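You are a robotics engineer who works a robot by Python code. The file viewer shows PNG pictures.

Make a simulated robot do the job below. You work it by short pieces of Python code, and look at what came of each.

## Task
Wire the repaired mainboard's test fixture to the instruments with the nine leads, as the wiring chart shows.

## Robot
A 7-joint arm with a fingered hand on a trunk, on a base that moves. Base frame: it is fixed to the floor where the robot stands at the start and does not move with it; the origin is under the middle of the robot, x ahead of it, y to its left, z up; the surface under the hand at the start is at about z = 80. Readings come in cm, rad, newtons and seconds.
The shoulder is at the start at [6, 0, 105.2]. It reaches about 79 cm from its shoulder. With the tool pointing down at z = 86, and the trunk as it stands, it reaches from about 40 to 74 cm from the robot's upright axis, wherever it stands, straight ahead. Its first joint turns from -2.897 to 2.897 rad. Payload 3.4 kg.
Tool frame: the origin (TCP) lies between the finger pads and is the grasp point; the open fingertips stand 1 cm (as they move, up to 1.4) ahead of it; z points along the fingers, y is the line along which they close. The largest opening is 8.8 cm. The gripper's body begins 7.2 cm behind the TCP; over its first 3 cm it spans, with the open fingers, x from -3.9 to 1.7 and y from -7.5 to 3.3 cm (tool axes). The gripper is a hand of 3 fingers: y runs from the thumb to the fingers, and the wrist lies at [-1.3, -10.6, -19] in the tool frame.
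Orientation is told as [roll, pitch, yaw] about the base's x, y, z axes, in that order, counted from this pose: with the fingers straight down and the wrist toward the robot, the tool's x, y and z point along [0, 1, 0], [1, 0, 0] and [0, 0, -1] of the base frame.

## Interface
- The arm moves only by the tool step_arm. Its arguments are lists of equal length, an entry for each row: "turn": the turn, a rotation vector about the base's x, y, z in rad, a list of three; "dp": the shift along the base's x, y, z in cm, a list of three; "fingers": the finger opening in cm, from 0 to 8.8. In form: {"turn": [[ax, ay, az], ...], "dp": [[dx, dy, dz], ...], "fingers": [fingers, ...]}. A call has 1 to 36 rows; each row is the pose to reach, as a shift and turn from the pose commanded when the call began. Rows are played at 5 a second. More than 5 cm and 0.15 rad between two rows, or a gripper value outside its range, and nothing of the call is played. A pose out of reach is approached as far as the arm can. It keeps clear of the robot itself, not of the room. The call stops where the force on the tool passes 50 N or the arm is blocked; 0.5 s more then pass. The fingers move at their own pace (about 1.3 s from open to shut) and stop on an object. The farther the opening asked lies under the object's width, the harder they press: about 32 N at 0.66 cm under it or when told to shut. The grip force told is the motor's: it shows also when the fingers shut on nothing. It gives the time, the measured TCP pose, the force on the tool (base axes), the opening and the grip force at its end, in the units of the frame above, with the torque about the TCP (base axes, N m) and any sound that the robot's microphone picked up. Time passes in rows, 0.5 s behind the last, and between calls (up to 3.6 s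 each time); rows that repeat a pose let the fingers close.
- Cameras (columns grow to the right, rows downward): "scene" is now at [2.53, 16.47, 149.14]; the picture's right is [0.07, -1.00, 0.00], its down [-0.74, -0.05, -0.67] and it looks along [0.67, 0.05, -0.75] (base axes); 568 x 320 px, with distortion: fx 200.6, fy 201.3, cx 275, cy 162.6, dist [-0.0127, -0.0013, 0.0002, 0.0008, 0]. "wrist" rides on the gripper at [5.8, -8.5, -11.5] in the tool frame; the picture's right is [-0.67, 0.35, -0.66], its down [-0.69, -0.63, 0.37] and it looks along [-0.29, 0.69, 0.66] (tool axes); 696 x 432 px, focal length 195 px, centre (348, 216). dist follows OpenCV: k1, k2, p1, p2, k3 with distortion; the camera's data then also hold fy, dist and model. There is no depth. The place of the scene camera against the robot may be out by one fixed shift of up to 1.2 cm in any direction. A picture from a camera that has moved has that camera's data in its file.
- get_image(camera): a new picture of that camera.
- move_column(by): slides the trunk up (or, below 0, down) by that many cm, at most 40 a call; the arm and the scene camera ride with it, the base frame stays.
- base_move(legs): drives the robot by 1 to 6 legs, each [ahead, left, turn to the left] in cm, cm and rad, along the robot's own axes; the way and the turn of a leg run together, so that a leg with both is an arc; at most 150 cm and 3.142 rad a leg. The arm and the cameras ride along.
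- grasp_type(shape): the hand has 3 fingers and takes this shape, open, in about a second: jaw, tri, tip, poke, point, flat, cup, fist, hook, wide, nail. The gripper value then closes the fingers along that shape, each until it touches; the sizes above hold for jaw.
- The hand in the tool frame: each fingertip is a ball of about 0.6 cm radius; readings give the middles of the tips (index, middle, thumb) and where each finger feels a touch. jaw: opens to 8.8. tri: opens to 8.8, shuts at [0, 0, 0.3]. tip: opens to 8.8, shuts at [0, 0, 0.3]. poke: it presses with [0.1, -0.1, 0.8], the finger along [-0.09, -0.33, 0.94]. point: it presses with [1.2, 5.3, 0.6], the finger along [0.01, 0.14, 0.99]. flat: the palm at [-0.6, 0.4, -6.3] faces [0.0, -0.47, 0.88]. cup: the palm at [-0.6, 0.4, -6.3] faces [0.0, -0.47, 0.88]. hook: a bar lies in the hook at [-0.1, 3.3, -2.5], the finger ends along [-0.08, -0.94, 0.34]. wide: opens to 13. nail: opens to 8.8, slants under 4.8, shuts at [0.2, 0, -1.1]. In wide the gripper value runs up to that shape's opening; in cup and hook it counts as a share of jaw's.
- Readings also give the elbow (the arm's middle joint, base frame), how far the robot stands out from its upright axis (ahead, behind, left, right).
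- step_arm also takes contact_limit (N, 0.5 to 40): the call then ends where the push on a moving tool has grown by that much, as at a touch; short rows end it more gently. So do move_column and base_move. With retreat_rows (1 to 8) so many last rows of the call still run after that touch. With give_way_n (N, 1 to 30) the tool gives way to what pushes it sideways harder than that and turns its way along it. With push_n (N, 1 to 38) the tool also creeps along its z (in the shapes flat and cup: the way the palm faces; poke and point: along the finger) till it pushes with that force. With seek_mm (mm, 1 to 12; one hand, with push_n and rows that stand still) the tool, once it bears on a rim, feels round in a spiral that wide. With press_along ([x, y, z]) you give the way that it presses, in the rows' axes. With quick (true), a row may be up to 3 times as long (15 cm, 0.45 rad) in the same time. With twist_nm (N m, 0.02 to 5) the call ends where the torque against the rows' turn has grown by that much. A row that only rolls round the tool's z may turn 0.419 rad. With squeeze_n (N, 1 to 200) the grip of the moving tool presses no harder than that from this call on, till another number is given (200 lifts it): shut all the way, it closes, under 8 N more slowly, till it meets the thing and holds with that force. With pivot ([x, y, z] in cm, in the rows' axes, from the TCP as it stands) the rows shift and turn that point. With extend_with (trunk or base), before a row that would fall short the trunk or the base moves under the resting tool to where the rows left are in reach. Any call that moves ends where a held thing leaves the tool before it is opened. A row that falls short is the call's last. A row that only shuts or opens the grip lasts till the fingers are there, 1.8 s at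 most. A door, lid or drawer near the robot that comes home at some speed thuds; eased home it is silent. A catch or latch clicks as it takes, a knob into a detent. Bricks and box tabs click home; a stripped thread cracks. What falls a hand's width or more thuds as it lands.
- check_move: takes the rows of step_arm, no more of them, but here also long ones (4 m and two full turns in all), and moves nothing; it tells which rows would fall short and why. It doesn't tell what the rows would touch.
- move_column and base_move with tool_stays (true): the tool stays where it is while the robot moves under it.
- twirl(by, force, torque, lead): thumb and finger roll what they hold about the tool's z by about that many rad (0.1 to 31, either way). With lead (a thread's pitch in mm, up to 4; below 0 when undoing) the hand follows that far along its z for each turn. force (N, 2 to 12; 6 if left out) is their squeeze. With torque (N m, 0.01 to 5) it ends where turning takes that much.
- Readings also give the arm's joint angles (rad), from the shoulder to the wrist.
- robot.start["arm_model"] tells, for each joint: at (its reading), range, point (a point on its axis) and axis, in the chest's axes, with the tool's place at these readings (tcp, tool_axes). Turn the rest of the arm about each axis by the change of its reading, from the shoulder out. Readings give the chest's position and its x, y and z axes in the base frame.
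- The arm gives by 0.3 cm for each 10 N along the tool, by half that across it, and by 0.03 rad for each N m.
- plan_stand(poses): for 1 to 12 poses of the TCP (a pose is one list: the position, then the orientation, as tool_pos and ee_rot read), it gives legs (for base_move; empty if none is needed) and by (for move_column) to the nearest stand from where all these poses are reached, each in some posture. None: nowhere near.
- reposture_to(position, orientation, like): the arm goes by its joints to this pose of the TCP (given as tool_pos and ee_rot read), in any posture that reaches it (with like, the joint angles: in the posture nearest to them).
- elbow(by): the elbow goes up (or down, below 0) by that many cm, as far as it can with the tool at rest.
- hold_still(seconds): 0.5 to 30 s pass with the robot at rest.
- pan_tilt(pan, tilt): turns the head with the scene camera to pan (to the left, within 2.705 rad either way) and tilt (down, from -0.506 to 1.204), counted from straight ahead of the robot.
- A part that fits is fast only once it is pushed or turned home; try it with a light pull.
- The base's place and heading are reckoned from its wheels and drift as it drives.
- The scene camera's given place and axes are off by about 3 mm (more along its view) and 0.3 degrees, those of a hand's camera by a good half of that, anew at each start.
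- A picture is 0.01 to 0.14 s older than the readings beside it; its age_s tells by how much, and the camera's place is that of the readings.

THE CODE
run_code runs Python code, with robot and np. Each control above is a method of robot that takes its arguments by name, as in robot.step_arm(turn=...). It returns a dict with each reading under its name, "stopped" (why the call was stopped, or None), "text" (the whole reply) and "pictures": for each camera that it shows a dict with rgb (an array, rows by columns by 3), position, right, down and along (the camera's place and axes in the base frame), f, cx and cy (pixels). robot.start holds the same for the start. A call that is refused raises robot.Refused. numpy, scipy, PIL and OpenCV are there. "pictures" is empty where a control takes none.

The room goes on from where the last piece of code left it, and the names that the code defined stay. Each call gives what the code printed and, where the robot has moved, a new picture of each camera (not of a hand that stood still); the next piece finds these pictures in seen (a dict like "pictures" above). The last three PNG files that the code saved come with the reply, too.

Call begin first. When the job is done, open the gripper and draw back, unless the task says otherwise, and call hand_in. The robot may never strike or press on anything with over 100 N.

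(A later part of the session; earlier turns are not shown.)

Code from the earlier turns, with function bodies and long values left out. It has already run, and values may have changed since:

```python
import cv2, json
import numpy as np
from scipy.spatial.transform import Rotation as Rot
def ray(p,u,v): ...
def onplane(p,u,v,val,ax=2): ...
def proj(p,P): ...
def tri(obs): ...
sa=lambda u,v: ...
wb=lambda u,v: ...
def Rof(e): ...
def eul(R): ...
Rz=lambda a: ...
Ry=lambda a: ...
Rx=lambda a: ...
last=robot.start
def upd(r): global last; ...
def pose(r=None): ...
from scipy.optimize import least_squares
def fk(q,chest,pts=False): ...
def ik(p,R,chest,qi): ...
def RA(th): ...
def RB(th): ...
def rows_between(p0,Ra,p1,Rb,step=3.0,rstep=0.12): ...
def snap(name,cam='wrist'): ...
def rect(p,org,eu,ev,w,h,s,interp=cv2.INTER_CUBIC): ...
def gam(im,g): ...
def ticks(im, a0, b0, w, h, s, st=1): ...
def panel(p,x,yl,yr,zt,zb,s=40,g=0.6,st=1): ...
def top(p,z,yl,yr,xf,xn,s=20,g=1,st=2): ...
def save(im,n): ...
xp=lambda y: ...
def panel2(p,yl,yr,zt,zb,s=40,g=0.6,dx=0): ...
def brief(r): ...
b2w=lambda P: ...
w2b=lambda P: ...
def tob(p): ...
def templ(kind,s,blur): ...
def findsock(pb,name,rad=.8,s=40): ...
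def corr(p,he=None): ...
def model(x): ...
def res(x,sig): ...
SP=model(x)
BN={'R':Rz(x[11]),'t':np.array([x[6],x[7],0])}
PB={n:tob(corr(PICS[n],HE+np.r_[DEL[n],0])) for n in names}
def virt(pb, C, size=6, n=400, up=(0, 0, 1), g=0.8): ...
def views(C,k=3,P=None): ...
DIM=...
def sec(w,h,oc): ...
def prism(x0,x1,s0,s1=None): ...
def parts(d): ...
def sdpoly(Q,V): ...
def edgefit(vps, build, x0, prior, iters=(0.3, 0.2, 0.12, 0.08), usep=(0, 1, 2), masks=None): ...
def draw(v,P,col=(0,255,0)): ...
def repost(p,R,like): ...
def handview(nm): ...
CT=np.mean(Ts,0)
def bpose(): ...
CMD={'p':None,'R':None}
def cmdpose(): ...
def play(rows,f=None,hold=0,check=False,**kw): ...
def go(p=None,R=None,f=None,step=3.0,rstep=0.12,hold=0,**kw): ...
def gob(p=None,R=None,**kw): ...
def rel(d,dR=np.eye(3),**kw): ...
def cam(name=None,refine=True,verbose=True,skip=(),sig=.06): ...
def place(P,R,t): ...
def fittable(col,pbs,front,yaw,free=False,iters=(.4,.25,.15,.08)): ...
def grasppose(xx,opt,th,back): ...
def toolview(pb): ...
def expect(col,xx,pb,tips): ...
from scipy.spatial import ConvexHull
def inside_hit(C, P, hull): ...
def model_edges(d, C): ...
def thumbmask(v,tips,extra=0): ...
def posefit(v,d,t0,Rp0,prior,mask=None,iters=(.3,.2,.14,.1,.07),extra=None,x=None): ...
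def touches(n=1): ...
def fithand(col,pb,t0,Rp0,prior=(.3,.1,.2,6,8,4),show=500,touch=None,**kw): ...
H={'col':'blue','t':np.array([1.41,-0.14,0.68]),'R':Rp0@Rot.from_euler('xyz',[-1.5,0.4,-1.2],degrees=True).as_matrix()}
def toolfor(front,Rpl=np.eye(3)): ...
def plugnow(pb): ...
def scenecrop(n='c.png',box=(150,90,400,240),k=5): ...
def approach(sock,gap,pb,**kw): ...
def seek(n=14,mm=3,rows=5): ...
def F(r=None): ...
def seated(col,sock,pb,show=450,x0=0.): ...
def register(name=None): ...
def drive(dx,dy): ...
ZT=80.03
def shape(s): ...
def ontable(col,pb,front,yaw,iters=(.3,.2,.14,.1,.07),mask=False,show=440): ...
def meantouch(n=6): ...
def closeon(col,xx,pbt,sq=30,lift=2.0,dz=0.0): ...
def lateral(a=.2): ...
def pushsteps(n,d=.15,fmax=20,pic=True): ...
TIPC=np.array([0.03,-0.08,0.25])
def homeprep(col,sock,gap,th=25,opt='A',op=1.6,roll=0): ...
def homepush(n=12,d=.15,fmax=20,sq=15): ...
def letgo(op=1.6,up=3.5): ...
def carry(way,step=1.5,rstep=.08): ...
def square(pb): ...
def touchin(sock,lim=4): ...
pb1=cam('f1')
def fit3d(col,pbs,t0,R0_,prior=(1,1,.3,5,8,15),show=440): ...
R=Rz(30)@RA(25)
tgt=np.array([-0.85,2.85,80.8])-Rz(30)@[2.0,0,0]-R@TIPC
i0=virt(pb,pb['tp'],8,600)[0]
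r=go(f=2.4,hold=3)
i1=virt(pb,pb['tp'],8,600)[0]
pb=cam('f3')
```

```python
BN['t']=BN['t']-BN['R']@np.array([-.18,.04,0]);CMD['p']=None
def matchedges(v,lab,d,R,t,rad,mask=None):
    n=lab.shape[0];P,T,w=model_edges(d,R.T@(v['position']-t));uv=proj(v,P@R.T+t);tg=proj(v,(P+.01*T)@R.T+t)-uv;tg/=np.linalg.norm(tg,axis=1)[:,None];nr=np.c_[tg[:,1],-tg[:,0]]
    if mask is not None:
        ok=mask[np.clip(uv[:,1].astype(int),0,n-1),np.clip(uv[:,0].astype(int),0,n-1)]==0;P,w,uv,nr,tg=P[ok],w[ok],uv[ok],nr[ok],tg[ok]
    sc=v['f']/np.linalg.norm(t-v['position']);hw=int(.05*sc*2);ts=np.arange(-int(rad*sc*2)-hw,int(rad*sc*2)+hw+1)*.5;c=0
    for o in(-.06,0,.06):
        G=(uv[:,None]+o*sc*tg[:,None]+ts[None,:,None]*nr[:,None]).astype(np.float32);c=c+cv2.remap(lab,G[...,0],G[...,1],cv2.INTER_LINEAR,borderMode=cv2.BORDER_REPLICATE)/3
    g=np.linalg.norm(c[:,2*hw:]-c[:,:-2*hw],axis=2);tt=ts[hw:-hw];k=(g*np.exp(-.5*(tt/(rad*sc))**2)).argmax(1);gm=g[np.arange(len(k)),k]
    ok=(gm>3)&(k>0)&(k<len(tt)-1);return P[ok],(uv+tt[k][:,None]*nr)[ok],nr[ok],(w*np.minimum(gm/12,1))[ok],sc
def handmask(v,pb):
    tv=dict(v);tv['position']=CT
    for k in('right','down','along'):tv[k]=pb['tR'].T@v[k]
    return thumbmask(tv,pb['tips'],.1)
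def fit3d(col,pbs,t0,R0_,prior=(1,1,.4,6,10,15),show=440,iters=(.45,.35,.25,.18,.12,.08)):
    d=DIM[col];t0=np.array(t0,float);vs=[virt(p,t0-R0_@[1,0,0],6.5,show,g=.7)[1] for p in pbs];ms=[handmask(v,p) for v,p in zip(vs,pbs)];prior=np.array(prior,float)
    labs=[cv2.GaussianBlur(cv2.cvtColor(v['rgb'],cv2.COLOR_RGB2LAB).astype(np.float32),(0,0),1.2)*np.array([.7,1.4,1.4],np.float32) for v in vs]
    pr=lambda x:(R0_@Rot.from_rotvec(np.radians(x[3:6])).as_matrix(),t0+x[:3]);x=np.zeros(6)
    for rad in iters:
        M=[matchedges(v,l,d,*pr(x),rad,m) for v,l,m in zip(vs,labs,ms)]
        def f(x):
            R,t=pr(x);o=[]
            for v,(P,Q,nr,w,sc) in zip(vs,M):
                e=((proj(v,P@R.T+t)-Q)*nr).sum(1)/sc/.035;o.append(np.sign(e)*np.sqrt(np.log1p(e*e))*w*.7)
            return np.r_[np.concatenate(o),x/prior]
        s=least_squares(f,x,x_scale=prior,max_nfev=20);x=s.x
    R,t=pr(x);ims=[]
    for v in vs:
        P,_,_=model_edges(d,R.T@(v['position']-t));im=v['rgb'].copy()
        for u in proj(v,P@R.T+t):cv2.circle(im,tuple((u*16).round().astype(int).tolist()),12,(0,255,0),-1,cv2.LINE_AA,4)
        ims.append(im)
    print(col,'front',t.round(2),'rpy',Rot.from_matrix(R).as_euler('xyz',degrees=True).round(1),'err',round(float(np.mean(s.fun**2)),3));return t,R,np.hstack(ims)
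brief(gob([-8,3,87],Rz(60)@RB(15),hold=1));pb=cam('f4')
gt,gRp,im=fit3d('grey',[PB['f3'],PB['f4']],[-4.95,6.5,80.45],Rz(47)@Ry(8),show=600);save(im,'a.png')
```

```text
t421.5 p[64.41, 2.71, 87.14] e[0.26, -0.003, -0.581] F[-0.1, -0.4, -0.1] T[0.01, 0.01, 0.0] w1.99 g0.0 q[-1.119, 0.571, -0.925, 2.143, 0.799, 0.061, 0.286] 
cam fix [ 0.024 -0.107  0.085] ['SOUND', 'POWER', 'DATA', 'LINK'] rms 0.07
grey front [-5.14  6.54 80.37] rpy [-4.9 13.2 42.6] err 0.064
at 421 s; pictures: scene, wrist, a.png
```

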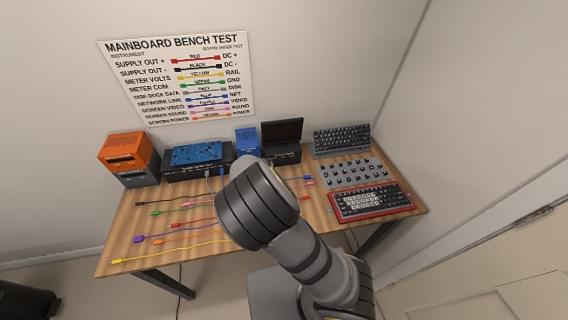

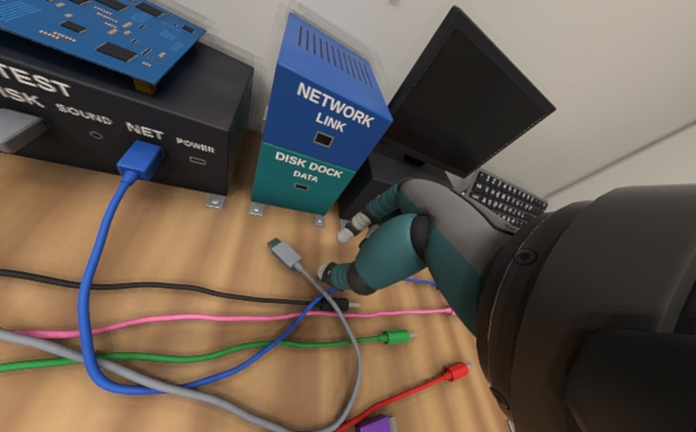

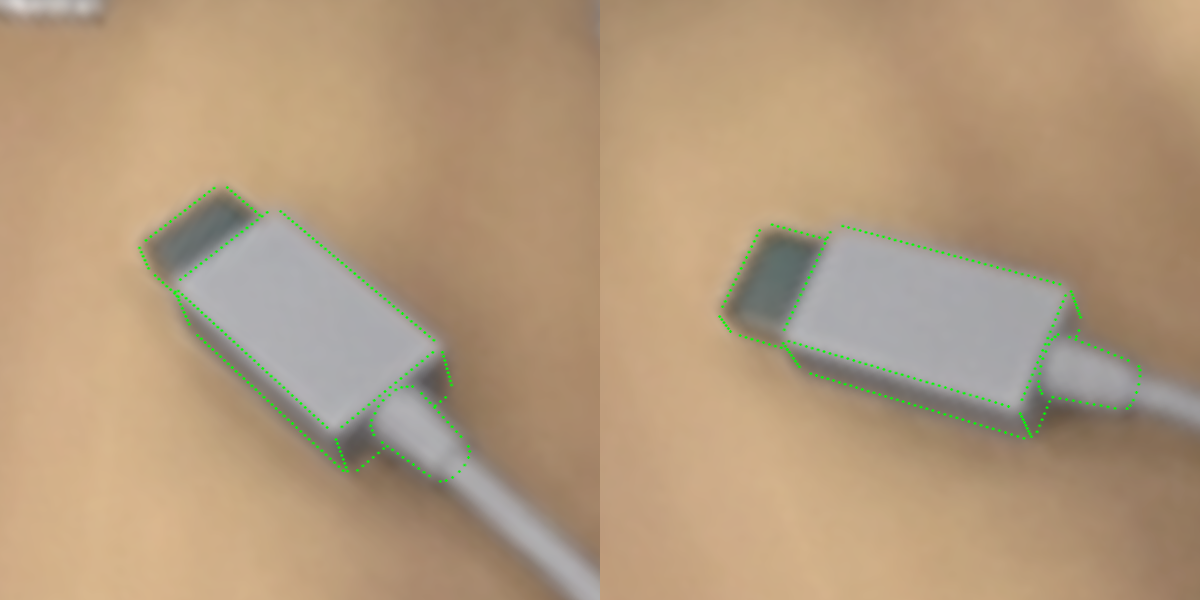

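```python
def pickpose(t,Rp,opt,th,back):
    R=Rp@(RB(th) if opt=='B' else RA(th));return t+Rp@[-back,0,0]-R@[0,0,.3],R
def descend(tgt,R,op,over=.35,pre=2.2):
    brief(gob(tgt+[0,0,pre+2.5],R,f=op,step=2));r=gob(tgt+[0,0,pre],R,step=1,contact_limit=4,hold=1)
    if r['stopped']:brief(r);return cam('t2')
    pb=cam('t');r=rel(tgt+[0,0,.9]-pb['tp'],step=.3,contact_limit=3)
    if not r['stopped']:r=rel([0,0,-.9-over],step=.12,contact_limit=2.5,hold=1)
    brief(r);pb=cam('t2');print('tool',pb['tp'],'aim',tgt);return pb
shape('jaw');go(f=2.3,hold=4)
Rp=Rz(42.6)@Ry(13);tgt,R=pickpose(gt+[0,0,.05],Rp,'B',5,1.55)
pb=descend(tgt,R,2.3,over=.05)
gt2,gR2,im=fit3d('grey',[pb],gt+[0,0,.05],Rp,prior=(1,1,.02,3,3,10),iters=(.25,.18,.12,.08),show=600);save(im,'a.png')
```

```text
t426.7 p[66.42, 5.1, 85.74] e[-0.143, -0.006, -0.886] F[-0.6, 0.9, 1.0] T[0.01, 0.03, 0.02] w2.45 g0.1 q[-1.274, 1.267, -1.285, 1.564, 0.632, 0.929, 0.911] 
cam fix [ 0.013 -0.015 -0.022] ['POWER', 'DATA', 'LINK'] rms 0.06
t431.9 p[66.56, 5.06, 81.19] e[-0.142, -0.006, -0.884] F[0.7, -1.4, 0.2] T[-0.02, -0.06, 0.01] w2.45 g0.1 q[-1.241, 1.361, -1.22, 1.538, 0.695, 0.864, 0.941] 
    touch : [[0.79, 1.84, 1.05], None, None]
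cam fix [ 0.019 -0.027 -0.07 ] ['POWER', 'DATA'] rms 0.02
tool [-6.202  5.482 81.099] aim [-6.224  5.55  81.068]
grey front [-5.16  6.48 80.42] rpy [-4.8 11.4 43.3] err 0.07
at 432 s; pictures: scene, wrist, a.png
```

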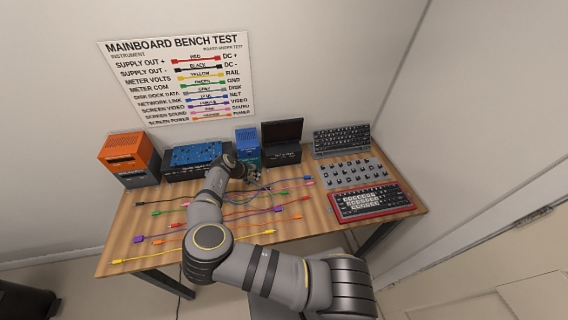

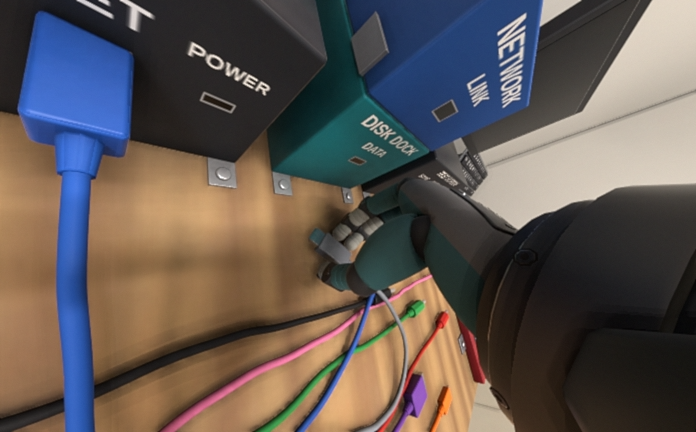

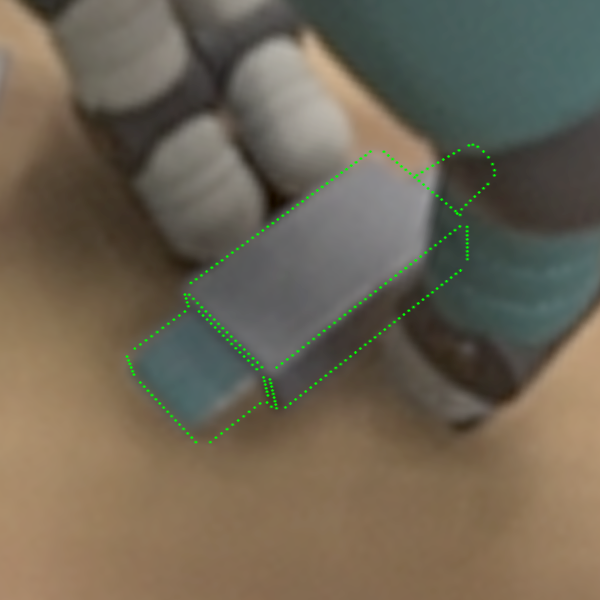

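```python
def closeon3(col,t,Rp,pbt,opt,sq=20,lift=(0,0,2.0),dz=0.0):
    r=rel([0,0,dz],f=0,hold=7,squeeze_n=sq);brief(r)
    r=rel(lift,step=.5,hold=1);brief(r)
    tc=meantouch(4);print('touch',tc,'w',last['gripper_width']);pb=cam('g1',verbose=False)
    t0=pbt['tR'].T@(np.array(t)-pbt['tp']);Rp0=pbt['tR'].T@Rp
    if tc is not None:
        ym=((tc[0,1]+tc[1,1])/2+tc[2,1])/2;t0[1]=ym+.03+Rp0[1,0]*abs(t0[0])*.5
    print('expected front',t0.round(2))
    H.update(col=col,t=t0,R=Rp0,t0=t0.copy(),R0=Rp0.copy(),opt=opt)
    t,Rp,im=fithand(col,pb,t0,Rp0,prior=(.3,.015,.2,3,4,2));return t,Rp,im
t,Rp_,im=closeon3('grey',gt2,Rz(43)@Ry(12.3),pb,'B',sq=20);save(im,'a.png')
```

```text
t434.0 p[66.56, 5.08, 81.19] e[-0.142, -0.006, -0.884] F[0.3, 1.1, 0.0] T[-0.01, -0.03, 0.0] w1.1 g19.8 q[-1.241, 1.361, -1.22, 1.539, 0.695, 0.864, 0.941] 
    mean force : [0.3, -0.17, 1.19]
    touch : [[0.36, 0.61, 0.38], [-0.86, 0.7, 0.3], [-0.06, -0.86, 0.23]]
t435.2 p[66.69, 5.22, 82.98] e[-0.142, -0.006, -0.884] F[-0.5, 0.1, 0.3] T[-0.03, -0.02, 0.01] w1.1 g20.3 q[-1.251, 1.326, -1.246, 1.545, 0.672, 0.892, 0.929] 
    touch : [[0.42, 0.76, 0.28], [-0.9, 0.67, 0.35], [0.06, -0.92, 0.23]]
touch [[ 0.41   0.662  0.315]
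 [-0.917  0.7    0.273]
 [ 0.022 -0.878  0.235]] w 1.09
expected front [ 1.53 -0.07  0.46]
in hand: shift [-0.02  0.   -0.03] roll,pitch,yaw [-2.8 -1.2 -0.3] front [ 1.5  -0.08  0.49] err 0.055
at 437 s; pictures: scene, wrist, a.png
```

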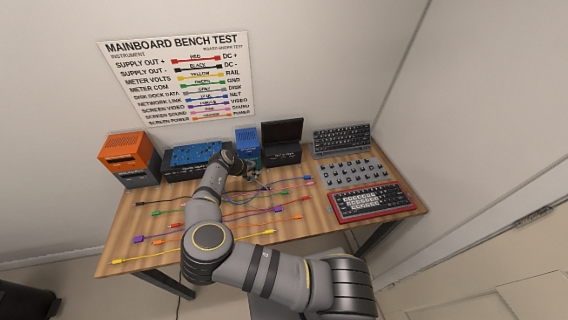

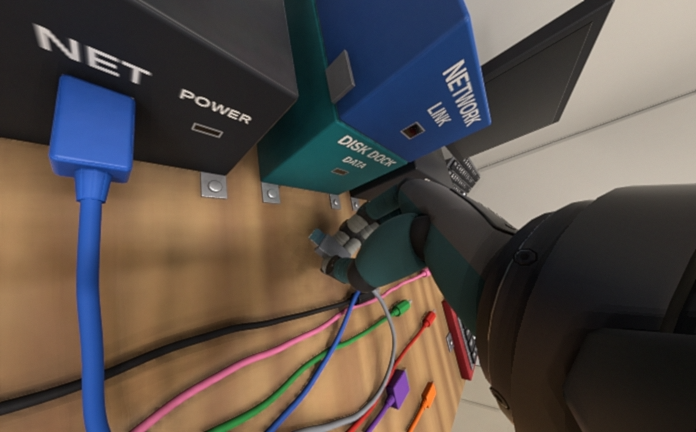

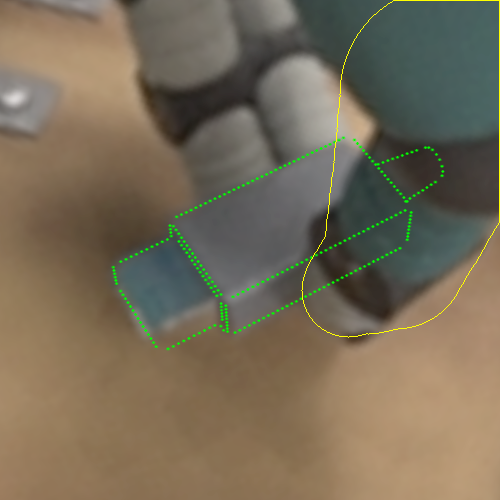

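```python
H['t']=np.array([1.51,-0.08,0.47]);H['R']=H['R0']@Rot.from_euler('xyz',[0,-.6,0],degrees=True).as_matrix()
carry([(-9,5.6,85,20),(-10.5,SP['DATA'][1],SP['DATA'][2],0)]);upd(robot.hold_still(seconds=.5))
touchin('DATA')
```

```text
(-9, 5.6, 85, 20) F [-0.2  0.2 -0.8] w 1.09 q [-1.438, 1.328, -1.367, 1.744, 0.742, 1.004, 1.292]
(-10.5, np.float64(5.389147225285073), np.float64(84.55146776935666), 0) F [ 0.   0.9 -0.4] w 1.04 q [-1.375, 1.391, -1.375, 1.606, 0.723, 1.281, 1.614]
cam fix [-0.05  -0.096  0.016] ['DATA', 'LINK'] rms 0.05
move [ 8.826 -0.135  0.058]
before (array([-1.962,  5.407, 84.548]), array([ 0.332, -0.083,  0.128]))
in hand: shift [-0.06 -0.   -0.06] roll,pitch,yaw [ 1.4  2.2 -1.3] front [ 1.45 -0.08  0.52] err 0.041
STOPPED: stopped in row 11: the force on the tool changed by as much as was asked; the commanded pose now lies on the row's line, as far along as the tool got []
t448.6 p[70.36, 4.43, 84.94] e[0.067, 0.001, -1.633] F[-3.7, -0.5, -0.8] T[-0.03, 0.03, -0.01] w0.89 g18.2 q[-0.967, 1.471, -1.36, 1.045, 0.726, 1.412, 1.686] STOP: stopped in row 11: the force on the tool changed by as much as was asked; the commanded pose now lies on the row's line, as far along as the tool got
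    touch : [[0.55, 0.68, 0.25], [-0.86, 0.89, 0.41], [0.07, -0.8, 0.28]]
    stopped in row 11 : the force on the tool changed by as much as was asked; the commanded pose now lies on the row's line, as far along as the tool got
at touch (array([-0.993,  5.309, 84.494]), array([ 0.274, -0.121,  0.154])) F [-3.7 -0.7 -0.8]
at 449 s; pictures: scene, wrist, a.png
```

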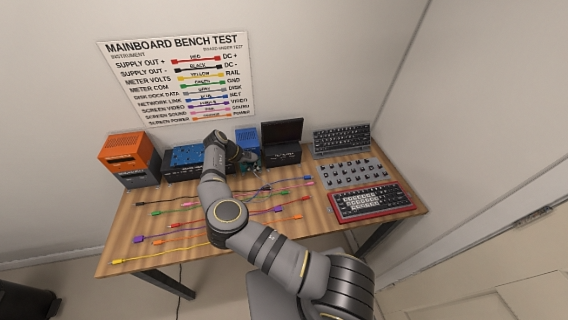

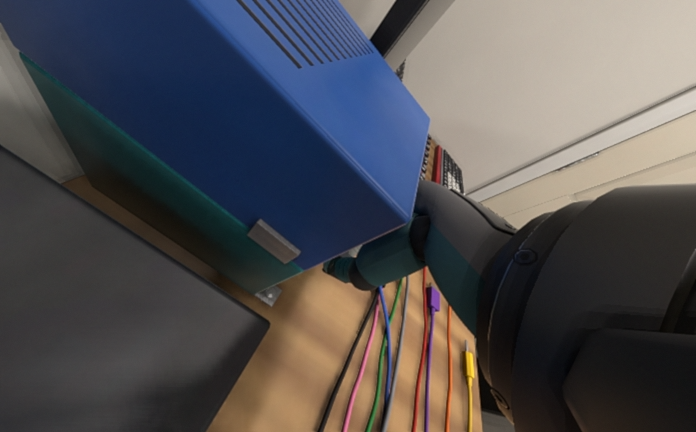

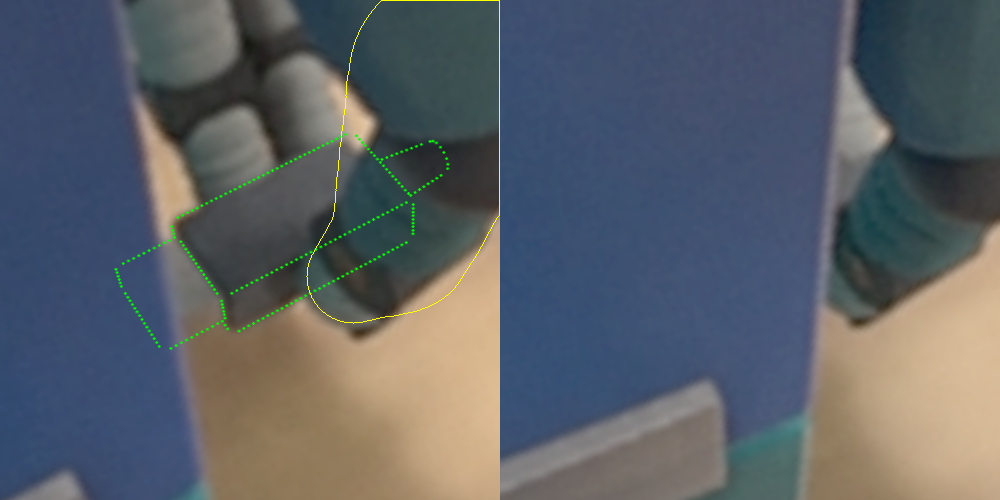

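```python
r=seek(13,3);pb=cam(verbose=False);print(plugnow(pb))
r=rel([-.2,0,0],step=.2,hold=2);print(F(),r.get('touch'),r['ft_torque']);o=lateral()
```

```text
STOPPED: stopped in row 5: it sank and bears again, or is held from two sides; the commanded pose is now the measured one []
t460.3 p[71.27, 3.51, 85.02] e[0.048, -0.036, -1.61] F[-5.1, -0.7, -0.1] T[0.01, -0.01, 0.03] w0.32 g20.2 q[-0.915, 1.482, -1.347, 0.976, 0.681, 1.422, 1.676] STOP: stopped in row 5: it sank and bears again, or is held from two sides; the commanded pose is now the measured one
    mean force : [-6.06, -1.44, -0.34]
    touch : [[0.59, 0.26, 0.2], [-1.17, 0.99, 0.43], [-0.71, -0.69, 0.2]]
    the tool went since the first touch : [0.84, -1.09, 0.03]
    stopped in row 5 : it sank and bears again, or is held from two sides; the commanded pose is now the measured one
went [ 0.962 -0.865  0.08 ] F [-5.05  -0.998 -0.1  ]
(array([-0.059,  4.376, 84.607]), array([-1.974,  0.859,  1.533]))
[-2.7 -1.4  0.5] [[0.6, 0.21, 0.25], [-1.21, 0.95, 0.53], [-0.71, -0.93, 0.31]] [0.02, 0.01, -0.02]
Y+,Y-,Z+,Z-,0: [-3.1 -2.1  0.2] [-0.3  0.1  0.3] [-1.4 -1.6 -0.9] [-1.6 -1.3  1. ] [-2.5 -2.2  0.3]
at 466 s; pictures: scene, wrist
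```

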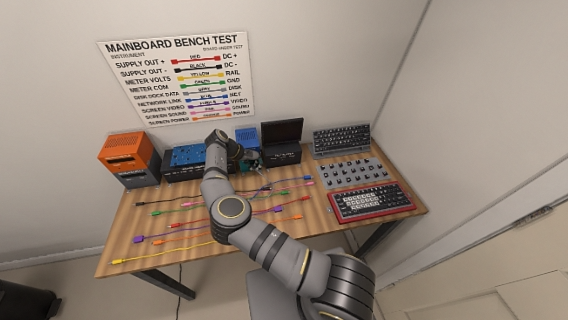

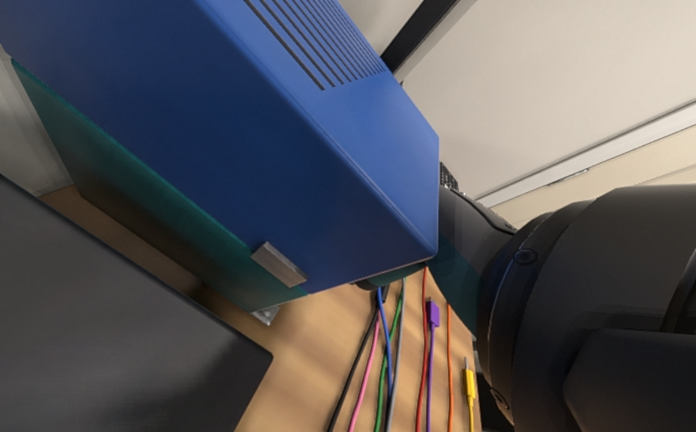

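```python
r=rel([-.6,.9,0],step=.15,hold=2);brief(r)
r=rel([-.6,0,0],step=.2,hold=2);brief(r)
r=rel([-3,0,0],step=.7,hold=2);brief(r)
pb=cam('e2');print(plugnow(pb))
t,Rp_,im=fithand('grey',pb,H['t'],H['R'],prior=(.4,.1,.2,4,5,12),iters=(.45,.3,.2,.14,.1,.07),touch=last.get('touch'),show=700);save(im,'a.png')
```

```text
t468.0 p[70.6, 4.45, 84.95] e[0.048, -0.035, -1.609] F[-1.5, -0.3, 0.4] T[0.0, 0.0, 0.02] w0.23 g20.3 q[-0.951, 1.473, -1.34, 1.005, 0.674, 1.421, 1.686] 
    mean force : [-0.75, -0.51, -0.12]
    touch : [[0.68, 0.32, 0.31], [-1.2, 0.87, 0.47], [-0.62, -0.83, 0.25]]
t469.0 p[70.16, 4.47, 85.0] e[0.049, -0.036, -1.608] F[1.1, 0.0, 0.0] T[-0.03, 0.04, 0.02] w0.23 g20.1 q[-0.979, 1.464, -1.34, 1.051, 0.672, 1.407, 1.679] 
    mean force : [0.11, 0.06, 0.12]
    touch : [[0.7, 0.33, 0.29], [-1.21, 0.94, 0.51], [-0.54, -0.84, 0.23]]
t470.5 p[67.08, 4.73, 84.99] e[0.049, -0.036, -1.608] F[0.4, 0.1, 0.0] T[0.01, -0.01, -0.01] w0.23 g19.9 q[-1.121, 1.428, -1.337, 1.264, 0.667, 1.34, 1.649] 
    mean force : [0.01, -0.34, -0.37]
    touch : [[0.72, 0.34, 0.37], [-1.16, 0.92, 0.56], [-0.56, -0.9, 0.18]]
(array([-4.285,  5.339, 84.492]), array([-1.757,  0.686,  1.736]))
in hand: shift [-0.53  0.4  -0.4 ] roll,pitch,yaw [-3.7 11.7 15.5] front [ 0.96 -0.48  0.84] err 0.099
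at 471 s; pictures: scene, wrist, a.png
```

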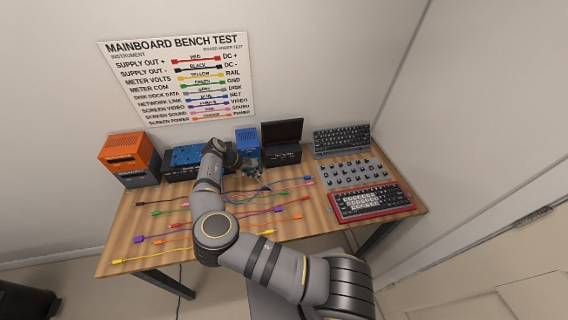

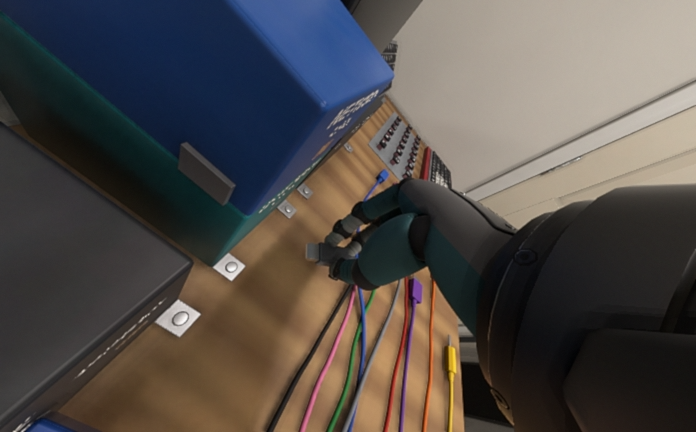

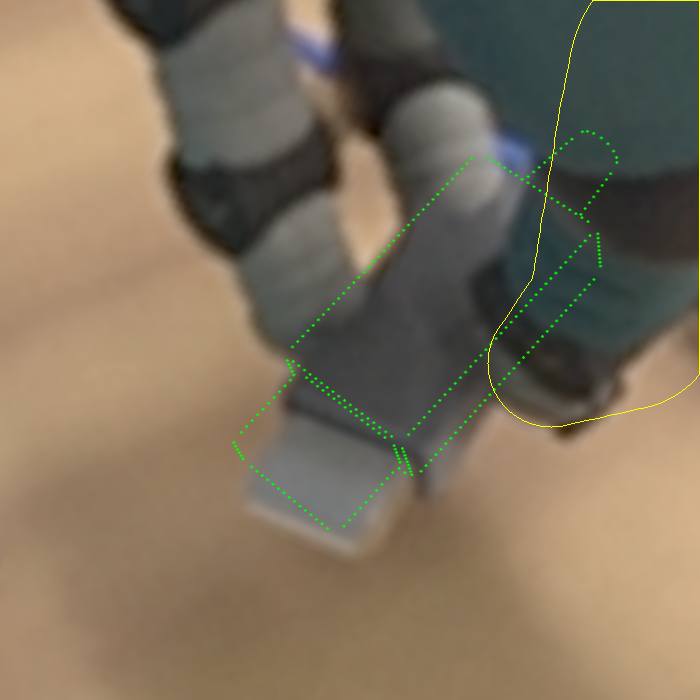

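```python
Rq=Rz(18)@Ry(8)@RB(3)
brief(gob([-6.3,5.2,83.2],Rq,step=.7,rstep=.05))
r=rel([0,0,-2.0],step=.15,contact_limit=2.5,hold=1);brief(r)
r=go(f=1.4,hold=3);r=go(f=2.6,hold=4);brief(r)
brief(rel([0,0,4],step=1,contact_limit=4));pb=cam('f5')
brief(gob([-7,0,88],Rz(-80)@RA(5),hold=1));pb=cam('f6')
save(top(pb,80.5,16,-10,2,-22,42,st=1),'b.png')
```

```text
t472.4 p[66.45, 4.72, 83.15] e[-0.087, 0.002, -1.315] F[0.1, 0.7, -0.2] T[0.03, 0.01, -0.02] w0.23 g20.0 q[-1.147, 1.398, -1.279, 1.349, 0.663, 1.197, 1.335] 
    touch : [[0.73, 0.32, 0.27], [-1.19, 0.94, 0.52], [-0.59, -0.88, 0.19]]
t475.6 p[66.48, 4.8, 81.08] e[-0.087, 0.002, -1.315] F[-0.4, -0.3, 0.2] T[0.01, 0.02, 0.0] w0.23 g19.8 q[-1.133, 1.429, -1.25, 1.335, 0.675, 1.171, 1.356] 
    touch : [[0.69, 0.35, 0.29], [-1.18, 0.93, 0.55], [-0.57, -0.91, 0.19]]
t478.7 p[66.47, 4.81, 81.06] e[-0.087, 0.002, -1.315] F[0.1, 0.3, -0.8] T[0.0, -0.04, 0.02] w2.41 g0.1 q[-1.133, 1.429, -1.25, 1.335, 0.675, 1.171, 1.356] 
    mean force : [-0.09, -0.02, 0.02]
t480.9 p[66.53, 4.75, 85.12] e[-0.087, 0.002, -1.315] F[0.7, 0.0, -0.5] T[-0.03, 0.02, 0.03] w2.41 g0.1 q[-1.15, 1.354, -1.292, 1.354, 0.632, 1.218, 1.323] 
t484.0 p[65.42, -0.5, 87.98] e[-0.085, 0.003, 0.12] F[-0.4, -0.3, 0.8] T[0.03, 0.01, 0.03] w2.41 g0.1 q[-0.431, 0.382, -0.333, 2.061, 0.466, 0.082, -0.452] 
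cam fix [-0.041 -0.011 -0.078] ['SOUND', 'POWER', 'DATA', 'LINK', 'sVIDEO'] rms 0.13
at 484 s; pictures: scene, wrist, b.png
```

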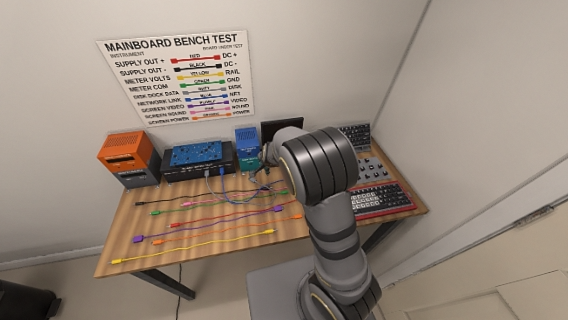

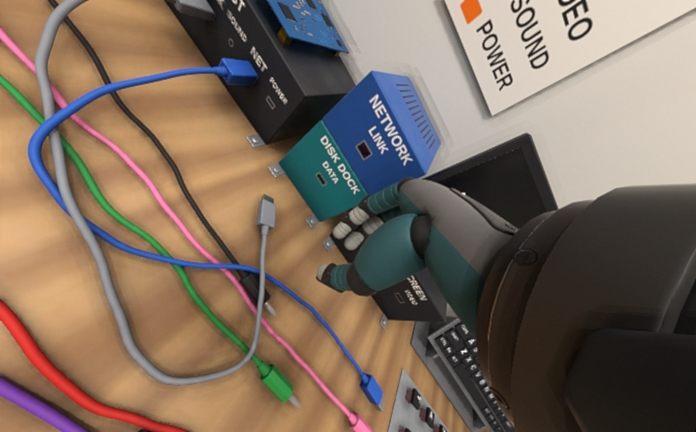

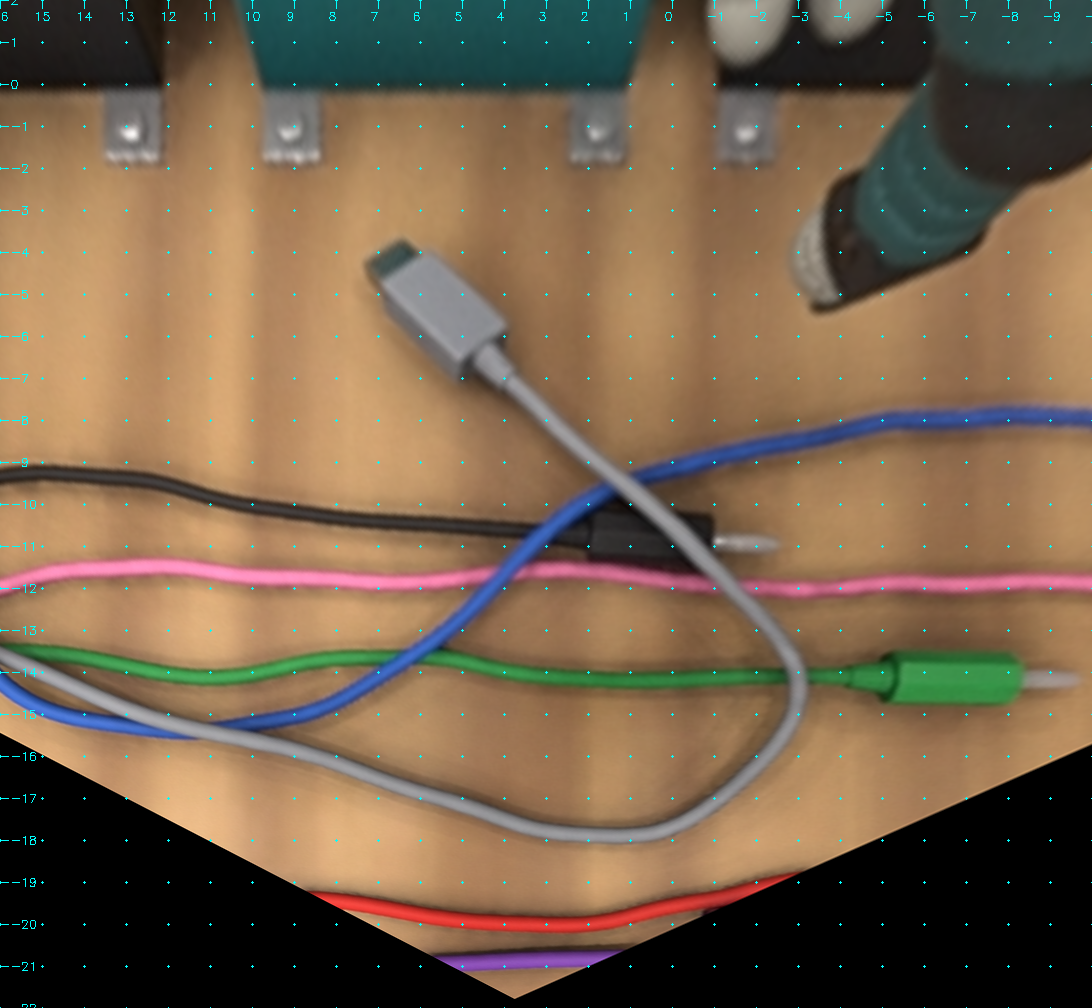

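```python
def model_edges(d,C):
    Ps=parts(d);Hs=[ConvexHull(a).equations for a in Ps];pts=[];tg=[];wt=[];off=[]
    for pi,a in enumerate(Ps):
        n=len(a)//2;cen=a.mean(0);rr=0 if (d['oct'] or pi==1) else (d.get('r',.1) if pi==0 else .05)
        faces=[list(range(n)),list(range(n,2*n))]+[[i,(i+1)%n,n+(i+1)%n,n+i] for i in range(n)];E={}
        for f in faces:
            N=np.cross(a[f[1]]-a[f[0]],a[f[2]]-a[f[1]]);N/=np.linalg.norm(N);N*=np.sign(N@(a[f[0]]-cen));vd=C-a[f[0]];vis=N@vd/np.linalg.norm(vd)
            for i,j in zip(f,f[1:]+f[:1]):E.setdefault((min(i,j),max(i,j)),[]).append((vis,N))
        for (i,j),fs in E.items():
            nv=sum(v>0 for v,_ in fs)
            if nv==0:continue
            if nv==2 and (abs(fs[0][1]@fs[1][1])>.3 or pi>0 or min(v for v,_ in fs)<.25):continue
            l=np.linalg.norm(a[j]-a[i]);k=max(1,int(l/.07));T=(a[j]-a[i])/l;S_=fs[0][1]+fs[1][1]
            if nv==1:
                m=np.cross(T,C-a[i]);m/=np.linalg.norm(m);m*=np.sign(m@S_)
            else:m=S_/np.linalg.norm(S_)
            if pi==2 and not d['oct'] and abs(T[0])<.5 and a[i][0]<.01:continue
            for t in (np.arange(k)+.5)/k:
                if l>.6 and min(t,1-t)*l<.12:continue
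                pts.append(a[i]+(a[j]-a[i])*t);off.append(rr*(m-S_));tg.append(T);wt.append((1 if nv==1 else .5)*(1,.6,.5)[pi])
    pts=np.array(pts);tg=np.array(tg);wt=np.array(wt);ok=np.ones(len(pts),bool)
    for h in Hs:ok&=~inside_hit(C,pts,h)
    return (pts+np.array(off))[ok],tg[ok],wt[ok]
def labof(v): return cv2.GaussianBlur(cv2.cvtColor(v['rgb'],cv2.COLOR_RGB2LAB).astype(np.float32),(0,0),1.2)*np.array([.7,1.4,1.4],np.float32)
def fitdims(col,items):
    # items: (view name, front xy, yaw); each view gets its own small shift
    d=dict(DIM[col]);st=[]
    for n,fr,yw in items:
        pb=PB[n];v=virt(pb,np.r_[fr,80.5]-Rz(yw)@[1,0,0],6.5,330,g=.8)[1];st.append([v,labof(v),handmask(v,pb) if 'tR' in pb else None,np.r_[fr,yw].astype(float)])
    for rad in(.25,.18,.12,.1,.08):
        M=[matchedges(v,l,d,Rz(x[2]),np.r_[x[:2],ZT+d['h']/2],rad,m) for v,l,m,x in st]
        def f(z):
            o=[];sc3=np.array([1+z[0],1+z[1],1+z[2]])
            for i,((v,l,m,x),(P,Q,nr,w,sc)) in enumerate(zip(st,M)):
                y=x+z[4+3*i:7+3*i];body=(P[:,0]<=.001)&(P[:,0]>=-d['L']-.001);P2=P.copy();P2[body]*=sc3;P2[P[:,0]<-d['L']-.001,0]-=z[0]*d['L'];P2[P[:,0]>.001,0]*=1+z[3]
                e=((proj(v,P2@Rz(y[2]).T+np.r_[y[:2],ZT+d['h']*sc3[2]/2])-Q)*nr).sum(1)/sc/.035;o.append(np.sign(e)*np.sqrt(np.log1p(e*e))*w)
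            return np.r_[np.concatenate(o),z[:4]/.2]
        z=least_squares(f,np.zeros(4+3*len(st)),max_nfev=15).x
        for k,s_ in zip(('L','w','h','nl'),z[:4]):d[k]=float(d[k]*(1+s_))
        for i,s_ in enumerate(st):s_[3]=s_[3]+z[4+3*i:7+3*i]
    print(col,{k:round(v,3) for k,v in d.items()},[s_[3].round(2).tolist() for s_ in st]);return d
dg=fitdims('grey',[(n,[-3.28,34.55],89) for n in('v10','v11','v2','v1','gl1')]+[('gr1',[-4.46,-17.47],-88),('gr2',[-4.24,-17.52],-88)])
db=fitdims('blue',[(n,[-4.71,41.66],86.4) for n in('v1','v0','bl1','v9')]+[('gr1',[-7.16,-18.53],-96.6)]+[(n,[-7.95,-10.2],-94) for n in('v7','v6')])
```

```text
grey {'L': 2.698, 'w': 1.595, 'h': 0.811, 'oct': 0, 'nl': 0.915, 'nw': 1.2, 'nh': 0.45} [[-3.3, 34.53, 89.03], [-3.31, 34.49, 88.37], [-3.28, 34.52, 89.18], [-3.25, 34.42, 88.22], [-3.28, 34.51, 88.52], [-4.43, -17.51, -87.96], [-4.22, -17.53, -88.25]]
blue {'L': 2.785, 'w': 1.502, 'h': 1.18, 'oct': 0, 'nl': 1.136, 'nw': 1.17, 'nh': 0.8} [[-4.64, 41.68, 86.51], [-4.64, 41.56, 86.62], [-4.65, 41.62, 86.1], [-4.56, 41.97, 85.09], [-7.13, -18.55, -96.31], [-7.97, -10.25, -93.74], [-7.96, -10.29, -93.24]]
at 484 s; pictures: none, as the robot has not moved
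```

```python
DIM['grey'].update(L=2.74,w=1.6,h=.8,nl=.92);DIM['blue'].update(L=2.78,w=1.5,h=1.19,nl=1.14)
brief(gob([-8,3,87],Rz(60)@RB(15),hold=1));pb=cam('f7')
gt,gRp,im=fit3d('grey',[PB['f6'],PB['f7']],[-4.6,6.4,80.4],Rz(41)@Ry(12),show=440)
e=Rot.from_matrix(gRp).as_euler('xyz',degrees=True)
Rp=Rz(e[2])@Ry(e[1]);tgt,R=pickpose(gt,Rp,'B',5,1.5)
pb=descend(tgt,R,2.4,over=.05)
gt2,gR2,im2=fit3d('grey',[pb],gt,Rp,prior=(1,1,.02,3,2,10),iters=(.25,.18,.12,.08),show=440);save(np.hstack([im,im2]),'a.png')
```

```text
t485.9 p[64.73, 2.69, 86.79] e[0.26, 0.006, -0.579] F[-0.3, -0.2, 0.2] T[0.01, 0.04, 0.01] w2.41 g0.1 q[-1.094, 0.574, -0.909, 2.131, 0.894, 0.072, 0.187] 
cam fix [0.011 0.096 0.015] ['SOUND', 'POWER', 'DATA', 'LINK'] rms 0.05
grey front [-4.68  6.32 80.51] rpy [ 7.8 12.7 40. ] err 0.041
t487.4 p[67.06, 4.86, 85.68] e[-0.137, 0.003, -0.932] F[-0.4, 0.0, 0.3] T[0.01, 0.02, 0.03] w2.32 g0.0 q[-1.244, 1.33, -1.328, 1.511, 0.709, 0.993, 0.909] 
cam fix [ 0.159 -0.058 -0.008] ['POWER', 'LINK'] rms 0.04
t492.5 p[67.03, 4.98, 81.04] e[-0.136, 0.004, -0.929] F[0.5, 0.2, 2.0] T[-0.01, -0.04, -0.04] w2.32 g0.0 q[-1.222, 1.429, -1.272, 1.485, 0.777, 0.937, 0.942] 
    touch : [[0.88, 1.88, 1.0], None, None]
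cam fix [ 0.09  -0.076  0.023] ['POWER', 'DATA'] rms 0.02
tool [-5.655  5.434 81.141] aim [-5.765  5.402 81.137]
grey front [-4.74  6.18 80.51] rpy [ 1.7 12.5 38.6] err 0.062
at 493 s; pictures: scene, wrist, a.png
```

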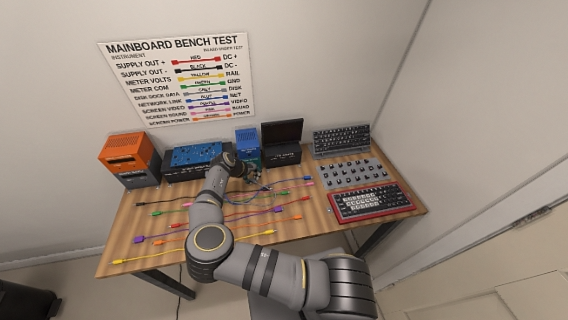

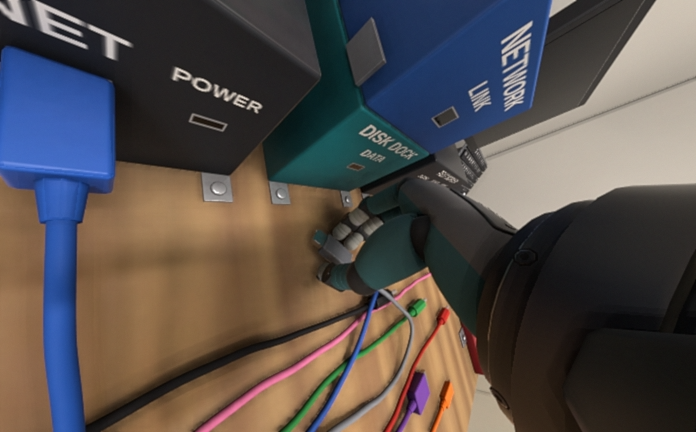

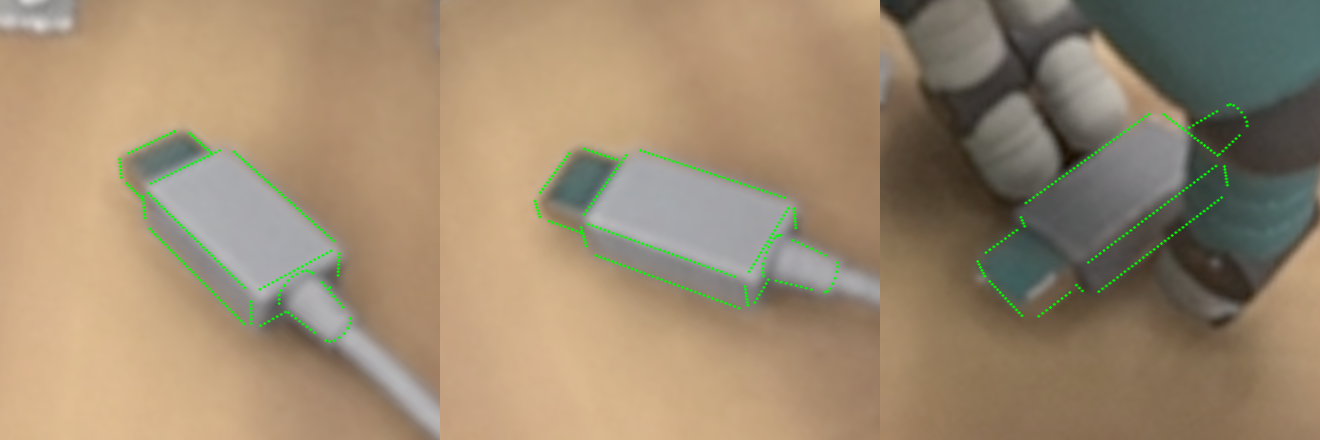

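```python
rel([-.2,-.12,.08]);pb=cam('t2')
t,Rp_,im=closeon3('grey',(gt+gt2)/2,Rz(39.5)@Ry(12.6)@Rx(4),pb,'B',sq=28);save(im,'a.png')
```

```text
cam fix [ 0.091 -0.119 -0.138] ['POWER', 'DATA'] rms 0.04
t495.7 p[66.88, 4.93, 81.15] e[-0.136, 0.004, -0.929] F[-1.8, 0.4, 0.0] T[0.0, 0.0, 0.0] w0.84 g27.7 q[-1.232, 1.422, -1.272, 1.501, 0.777, 0.932, 0.939] 
    mean force : [-0.05, 0.01, 0.15]
    touch : [[0.54, 0.72, 0.31], [-0.93, 0.86, 0.34], [-0.06, -0.86, 0.18]]
t496.9 p[67.01, 4.84, 83.09] e[-0.136, 0.004, -0.929] F[0.1, -0.6, -0.1] T[0.02, 0.03, 0.04] w0.84 g28.1 q[-1.236, 1.388, -1.297, 1.508, 0.752, 0.956, 0.923] 
    touch : [[0.51, 0.74, 0.3], [-0.85, 0.81, 0.26], [-0.02, -0.85, 0.09]]
touch [[ 0.497  0.688  0.28 ]
 [-0.787  0.773  0.293]
 [ 0.12  -0.88   0.225]] w 0.84
expected front [ 1.57 -0.04  0.44]
in hand: shift [-0.06  0.   -0.09] roll,pitch,yaw [-0.7 -1.2 -0.2] front [ 1.51 -0.05  0.52] err 0.036
at 499 s; pictures: scene, wrist, a.png
```

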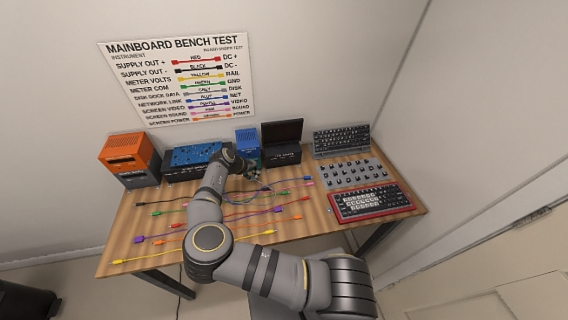

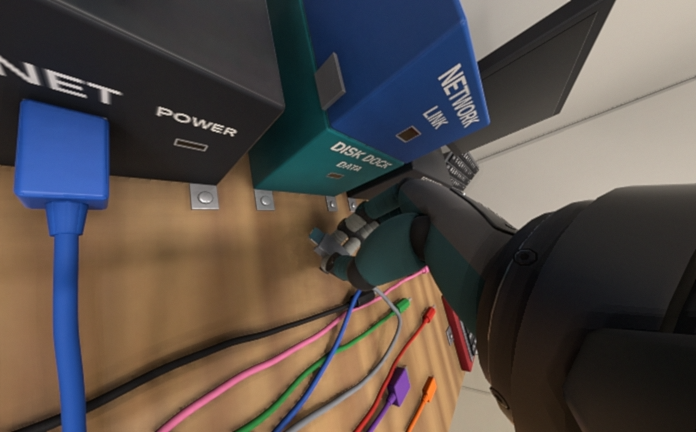

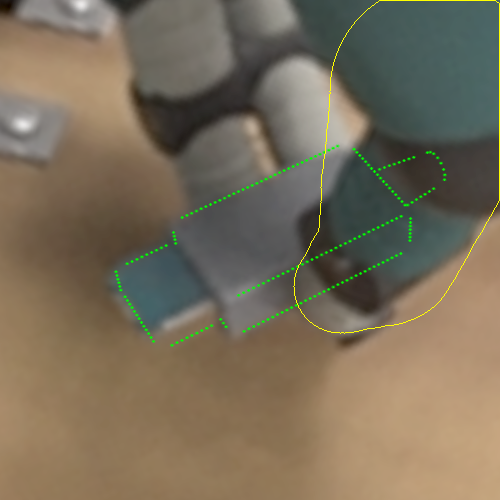

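```python
def refit(pb,n=4,prior=(.3,.012,.2,2,3,2),take=1.0):
    tc=meantouch(n);pb2=cam(verbose=False);t0=H['t'].copy();Rp0=H['R']
    if tc is not None:
        ym=((tc[0,1]+tc[1,1])/2+tc[2,1])/2;xm=((tc[0,0]+tc[1,0])/2+tc[2,0])/2;t0[1]=ym+YB+Rp0[1,0]/Rp0[0,0]*(t0[0]-xm);print('touch',tc.round(2).tolist(),'w',last['gripper_width'])
    t,Rp,im=fithand(H['col'],pb2,t0,Rp0,prior=prior);H['t']=t;H['R']=Rp;return im
YB=.02
def offsets(opt,s=.12,N=3):
    ray_=np.array([.57 if opt=='B' else -.57,.82]);o=[(i*s+(j%2)*s/2,j*s*.87) for i in range(-N-1,N+2) for j in range(-N-1,N+2)]
    c=lambda a:(np.dot(a,ray_)/1.4)**2+(a[0]*ray_[1]-a[1]*ray_[0])**2
    return [np.array(a) for a in sorted(o,key=c)]
TAP={}
def standoff(sock,gap=.45):
    pb=cam(verbose=False);square(pb);pb=cam()
    r=approach(sock,gap+1.0,pb,step=1.2,contact_limit=6)
    if r['stopped']:brief(r);return False
    if H['opt']=='A':
        p1=cam();d=SP[sock]+[-DIM[H['col']]['nl']-gap,0,0]-plugnow(p1)[0]
    else:d=np.array([1.0,0,0])
    r=rel(d,step=.35,hold=3);p1=cam(verbose=False);print('standoff',plugnow(p1),'F',F())
    TAP.update(p=cmdpose()[0].copy(),R=cmdpose()[1].copy(),F0=F(),gap=gap,sock=sock);return True
def at(dep,o,hold=3,step=.25):
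    r=go(TAP['p']+BN['R']@np.r_[TAP['gap']+dep,o],TAP['R'],step=step,hold=hold);return F()-TAP['F0']*.5
def taps(offs,deps=(.15,.36),thr=1.3):
    for o in offs:
        at(-.3,o,hold=0,step=.3);log=[]
        for d in deps:
            f=at(d,o);log.append(f.round(1).tolist())
            if -f[0]>thr or last['stopped']:break
        else:
            print('tap',np.round(o,2),log,'FREE');TAP['o']=np.array(o);return True
        print('tap',np.round(o,2),log,'w',last['gripper_width'])
        if last['stopped']:return False
        at(-.3,o,hold=0,step=.3)
    return False
H['t']=t;H['R']=Rp_
carry([(-9,5.6,85,20),(-10.5,SP['DATA'][1],SP['DATA'][2],0)])
im=refit(None);save(im,'a.png')
if standoff('DATA'):ok=taps(offsets('B')[:7])
print(last.get('touch'))
```

```text
(-9, 5.6, 85, 20) F [-0.1  0.1  0.7] w 0.77 q [-1.466, 1.407, -1.408, 1.747, 0.785, 1.016, 1.264]
(-10.5, np.float64(5.389147225285073), np.float64(84.55146776935666), 0) F [-0.   0.1 -0.2] w 0.77 q [-1.391, 1.461, -1.419, 1.587, 0.75, 1.311, 1.593]
touch [[0.52, 0.7, 0.31], [-0.9, 0.67, 0.32], [0.08, -0.9, 0.2]] w 0.76
in hand: shift [-0.    0.   -0.05] roll,pitch,yaw [-0.8  0.6 -0.1] front [ 1.51 -0.07  0.57] err 0.054
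cam fix [ 0.081 -0.073  0.014] ['DATA', 'LINK'] rms 0.05
move [ 8.217 -0.015  0.035]
standoff (array([-1.415,  5.415, 84.427]), array([ 0.15 , -0.08 , -0.071])) F [ 0.  -0.2 -0.2]
tap [0. 0.] [[-1.6, -0.3, 0.4]] w 0.75
tap [-0.06 -0.1 ] [[-2.0, 0.0, 0.0]] w 0.8
tap [0.06 0.1 ] [[-5.0, 0.6, 0.1]] w 0.81
tap [-0.12  0.  ] [[-2.7, 0.0, -0.2]] w 0.8
tap [0.12 0.  ] [[-1.0, -0.2, -0.2], [-3.9, -1.5, 0.2]] w 0.79
tap [-0.06  0.1 ] [[-4.9, 0.3, 0.1]] w 0.77
tap [ 0.06 -0.1 ] [[-3.2, -0.1, 0.1]] w 0.76
[[0.45, 0.63, 0.36], [-0.81, 0.78, 0.28], [0.1, -0.91, 0.2]]
at 529 s; pictures: scene, wrist, a.png
```

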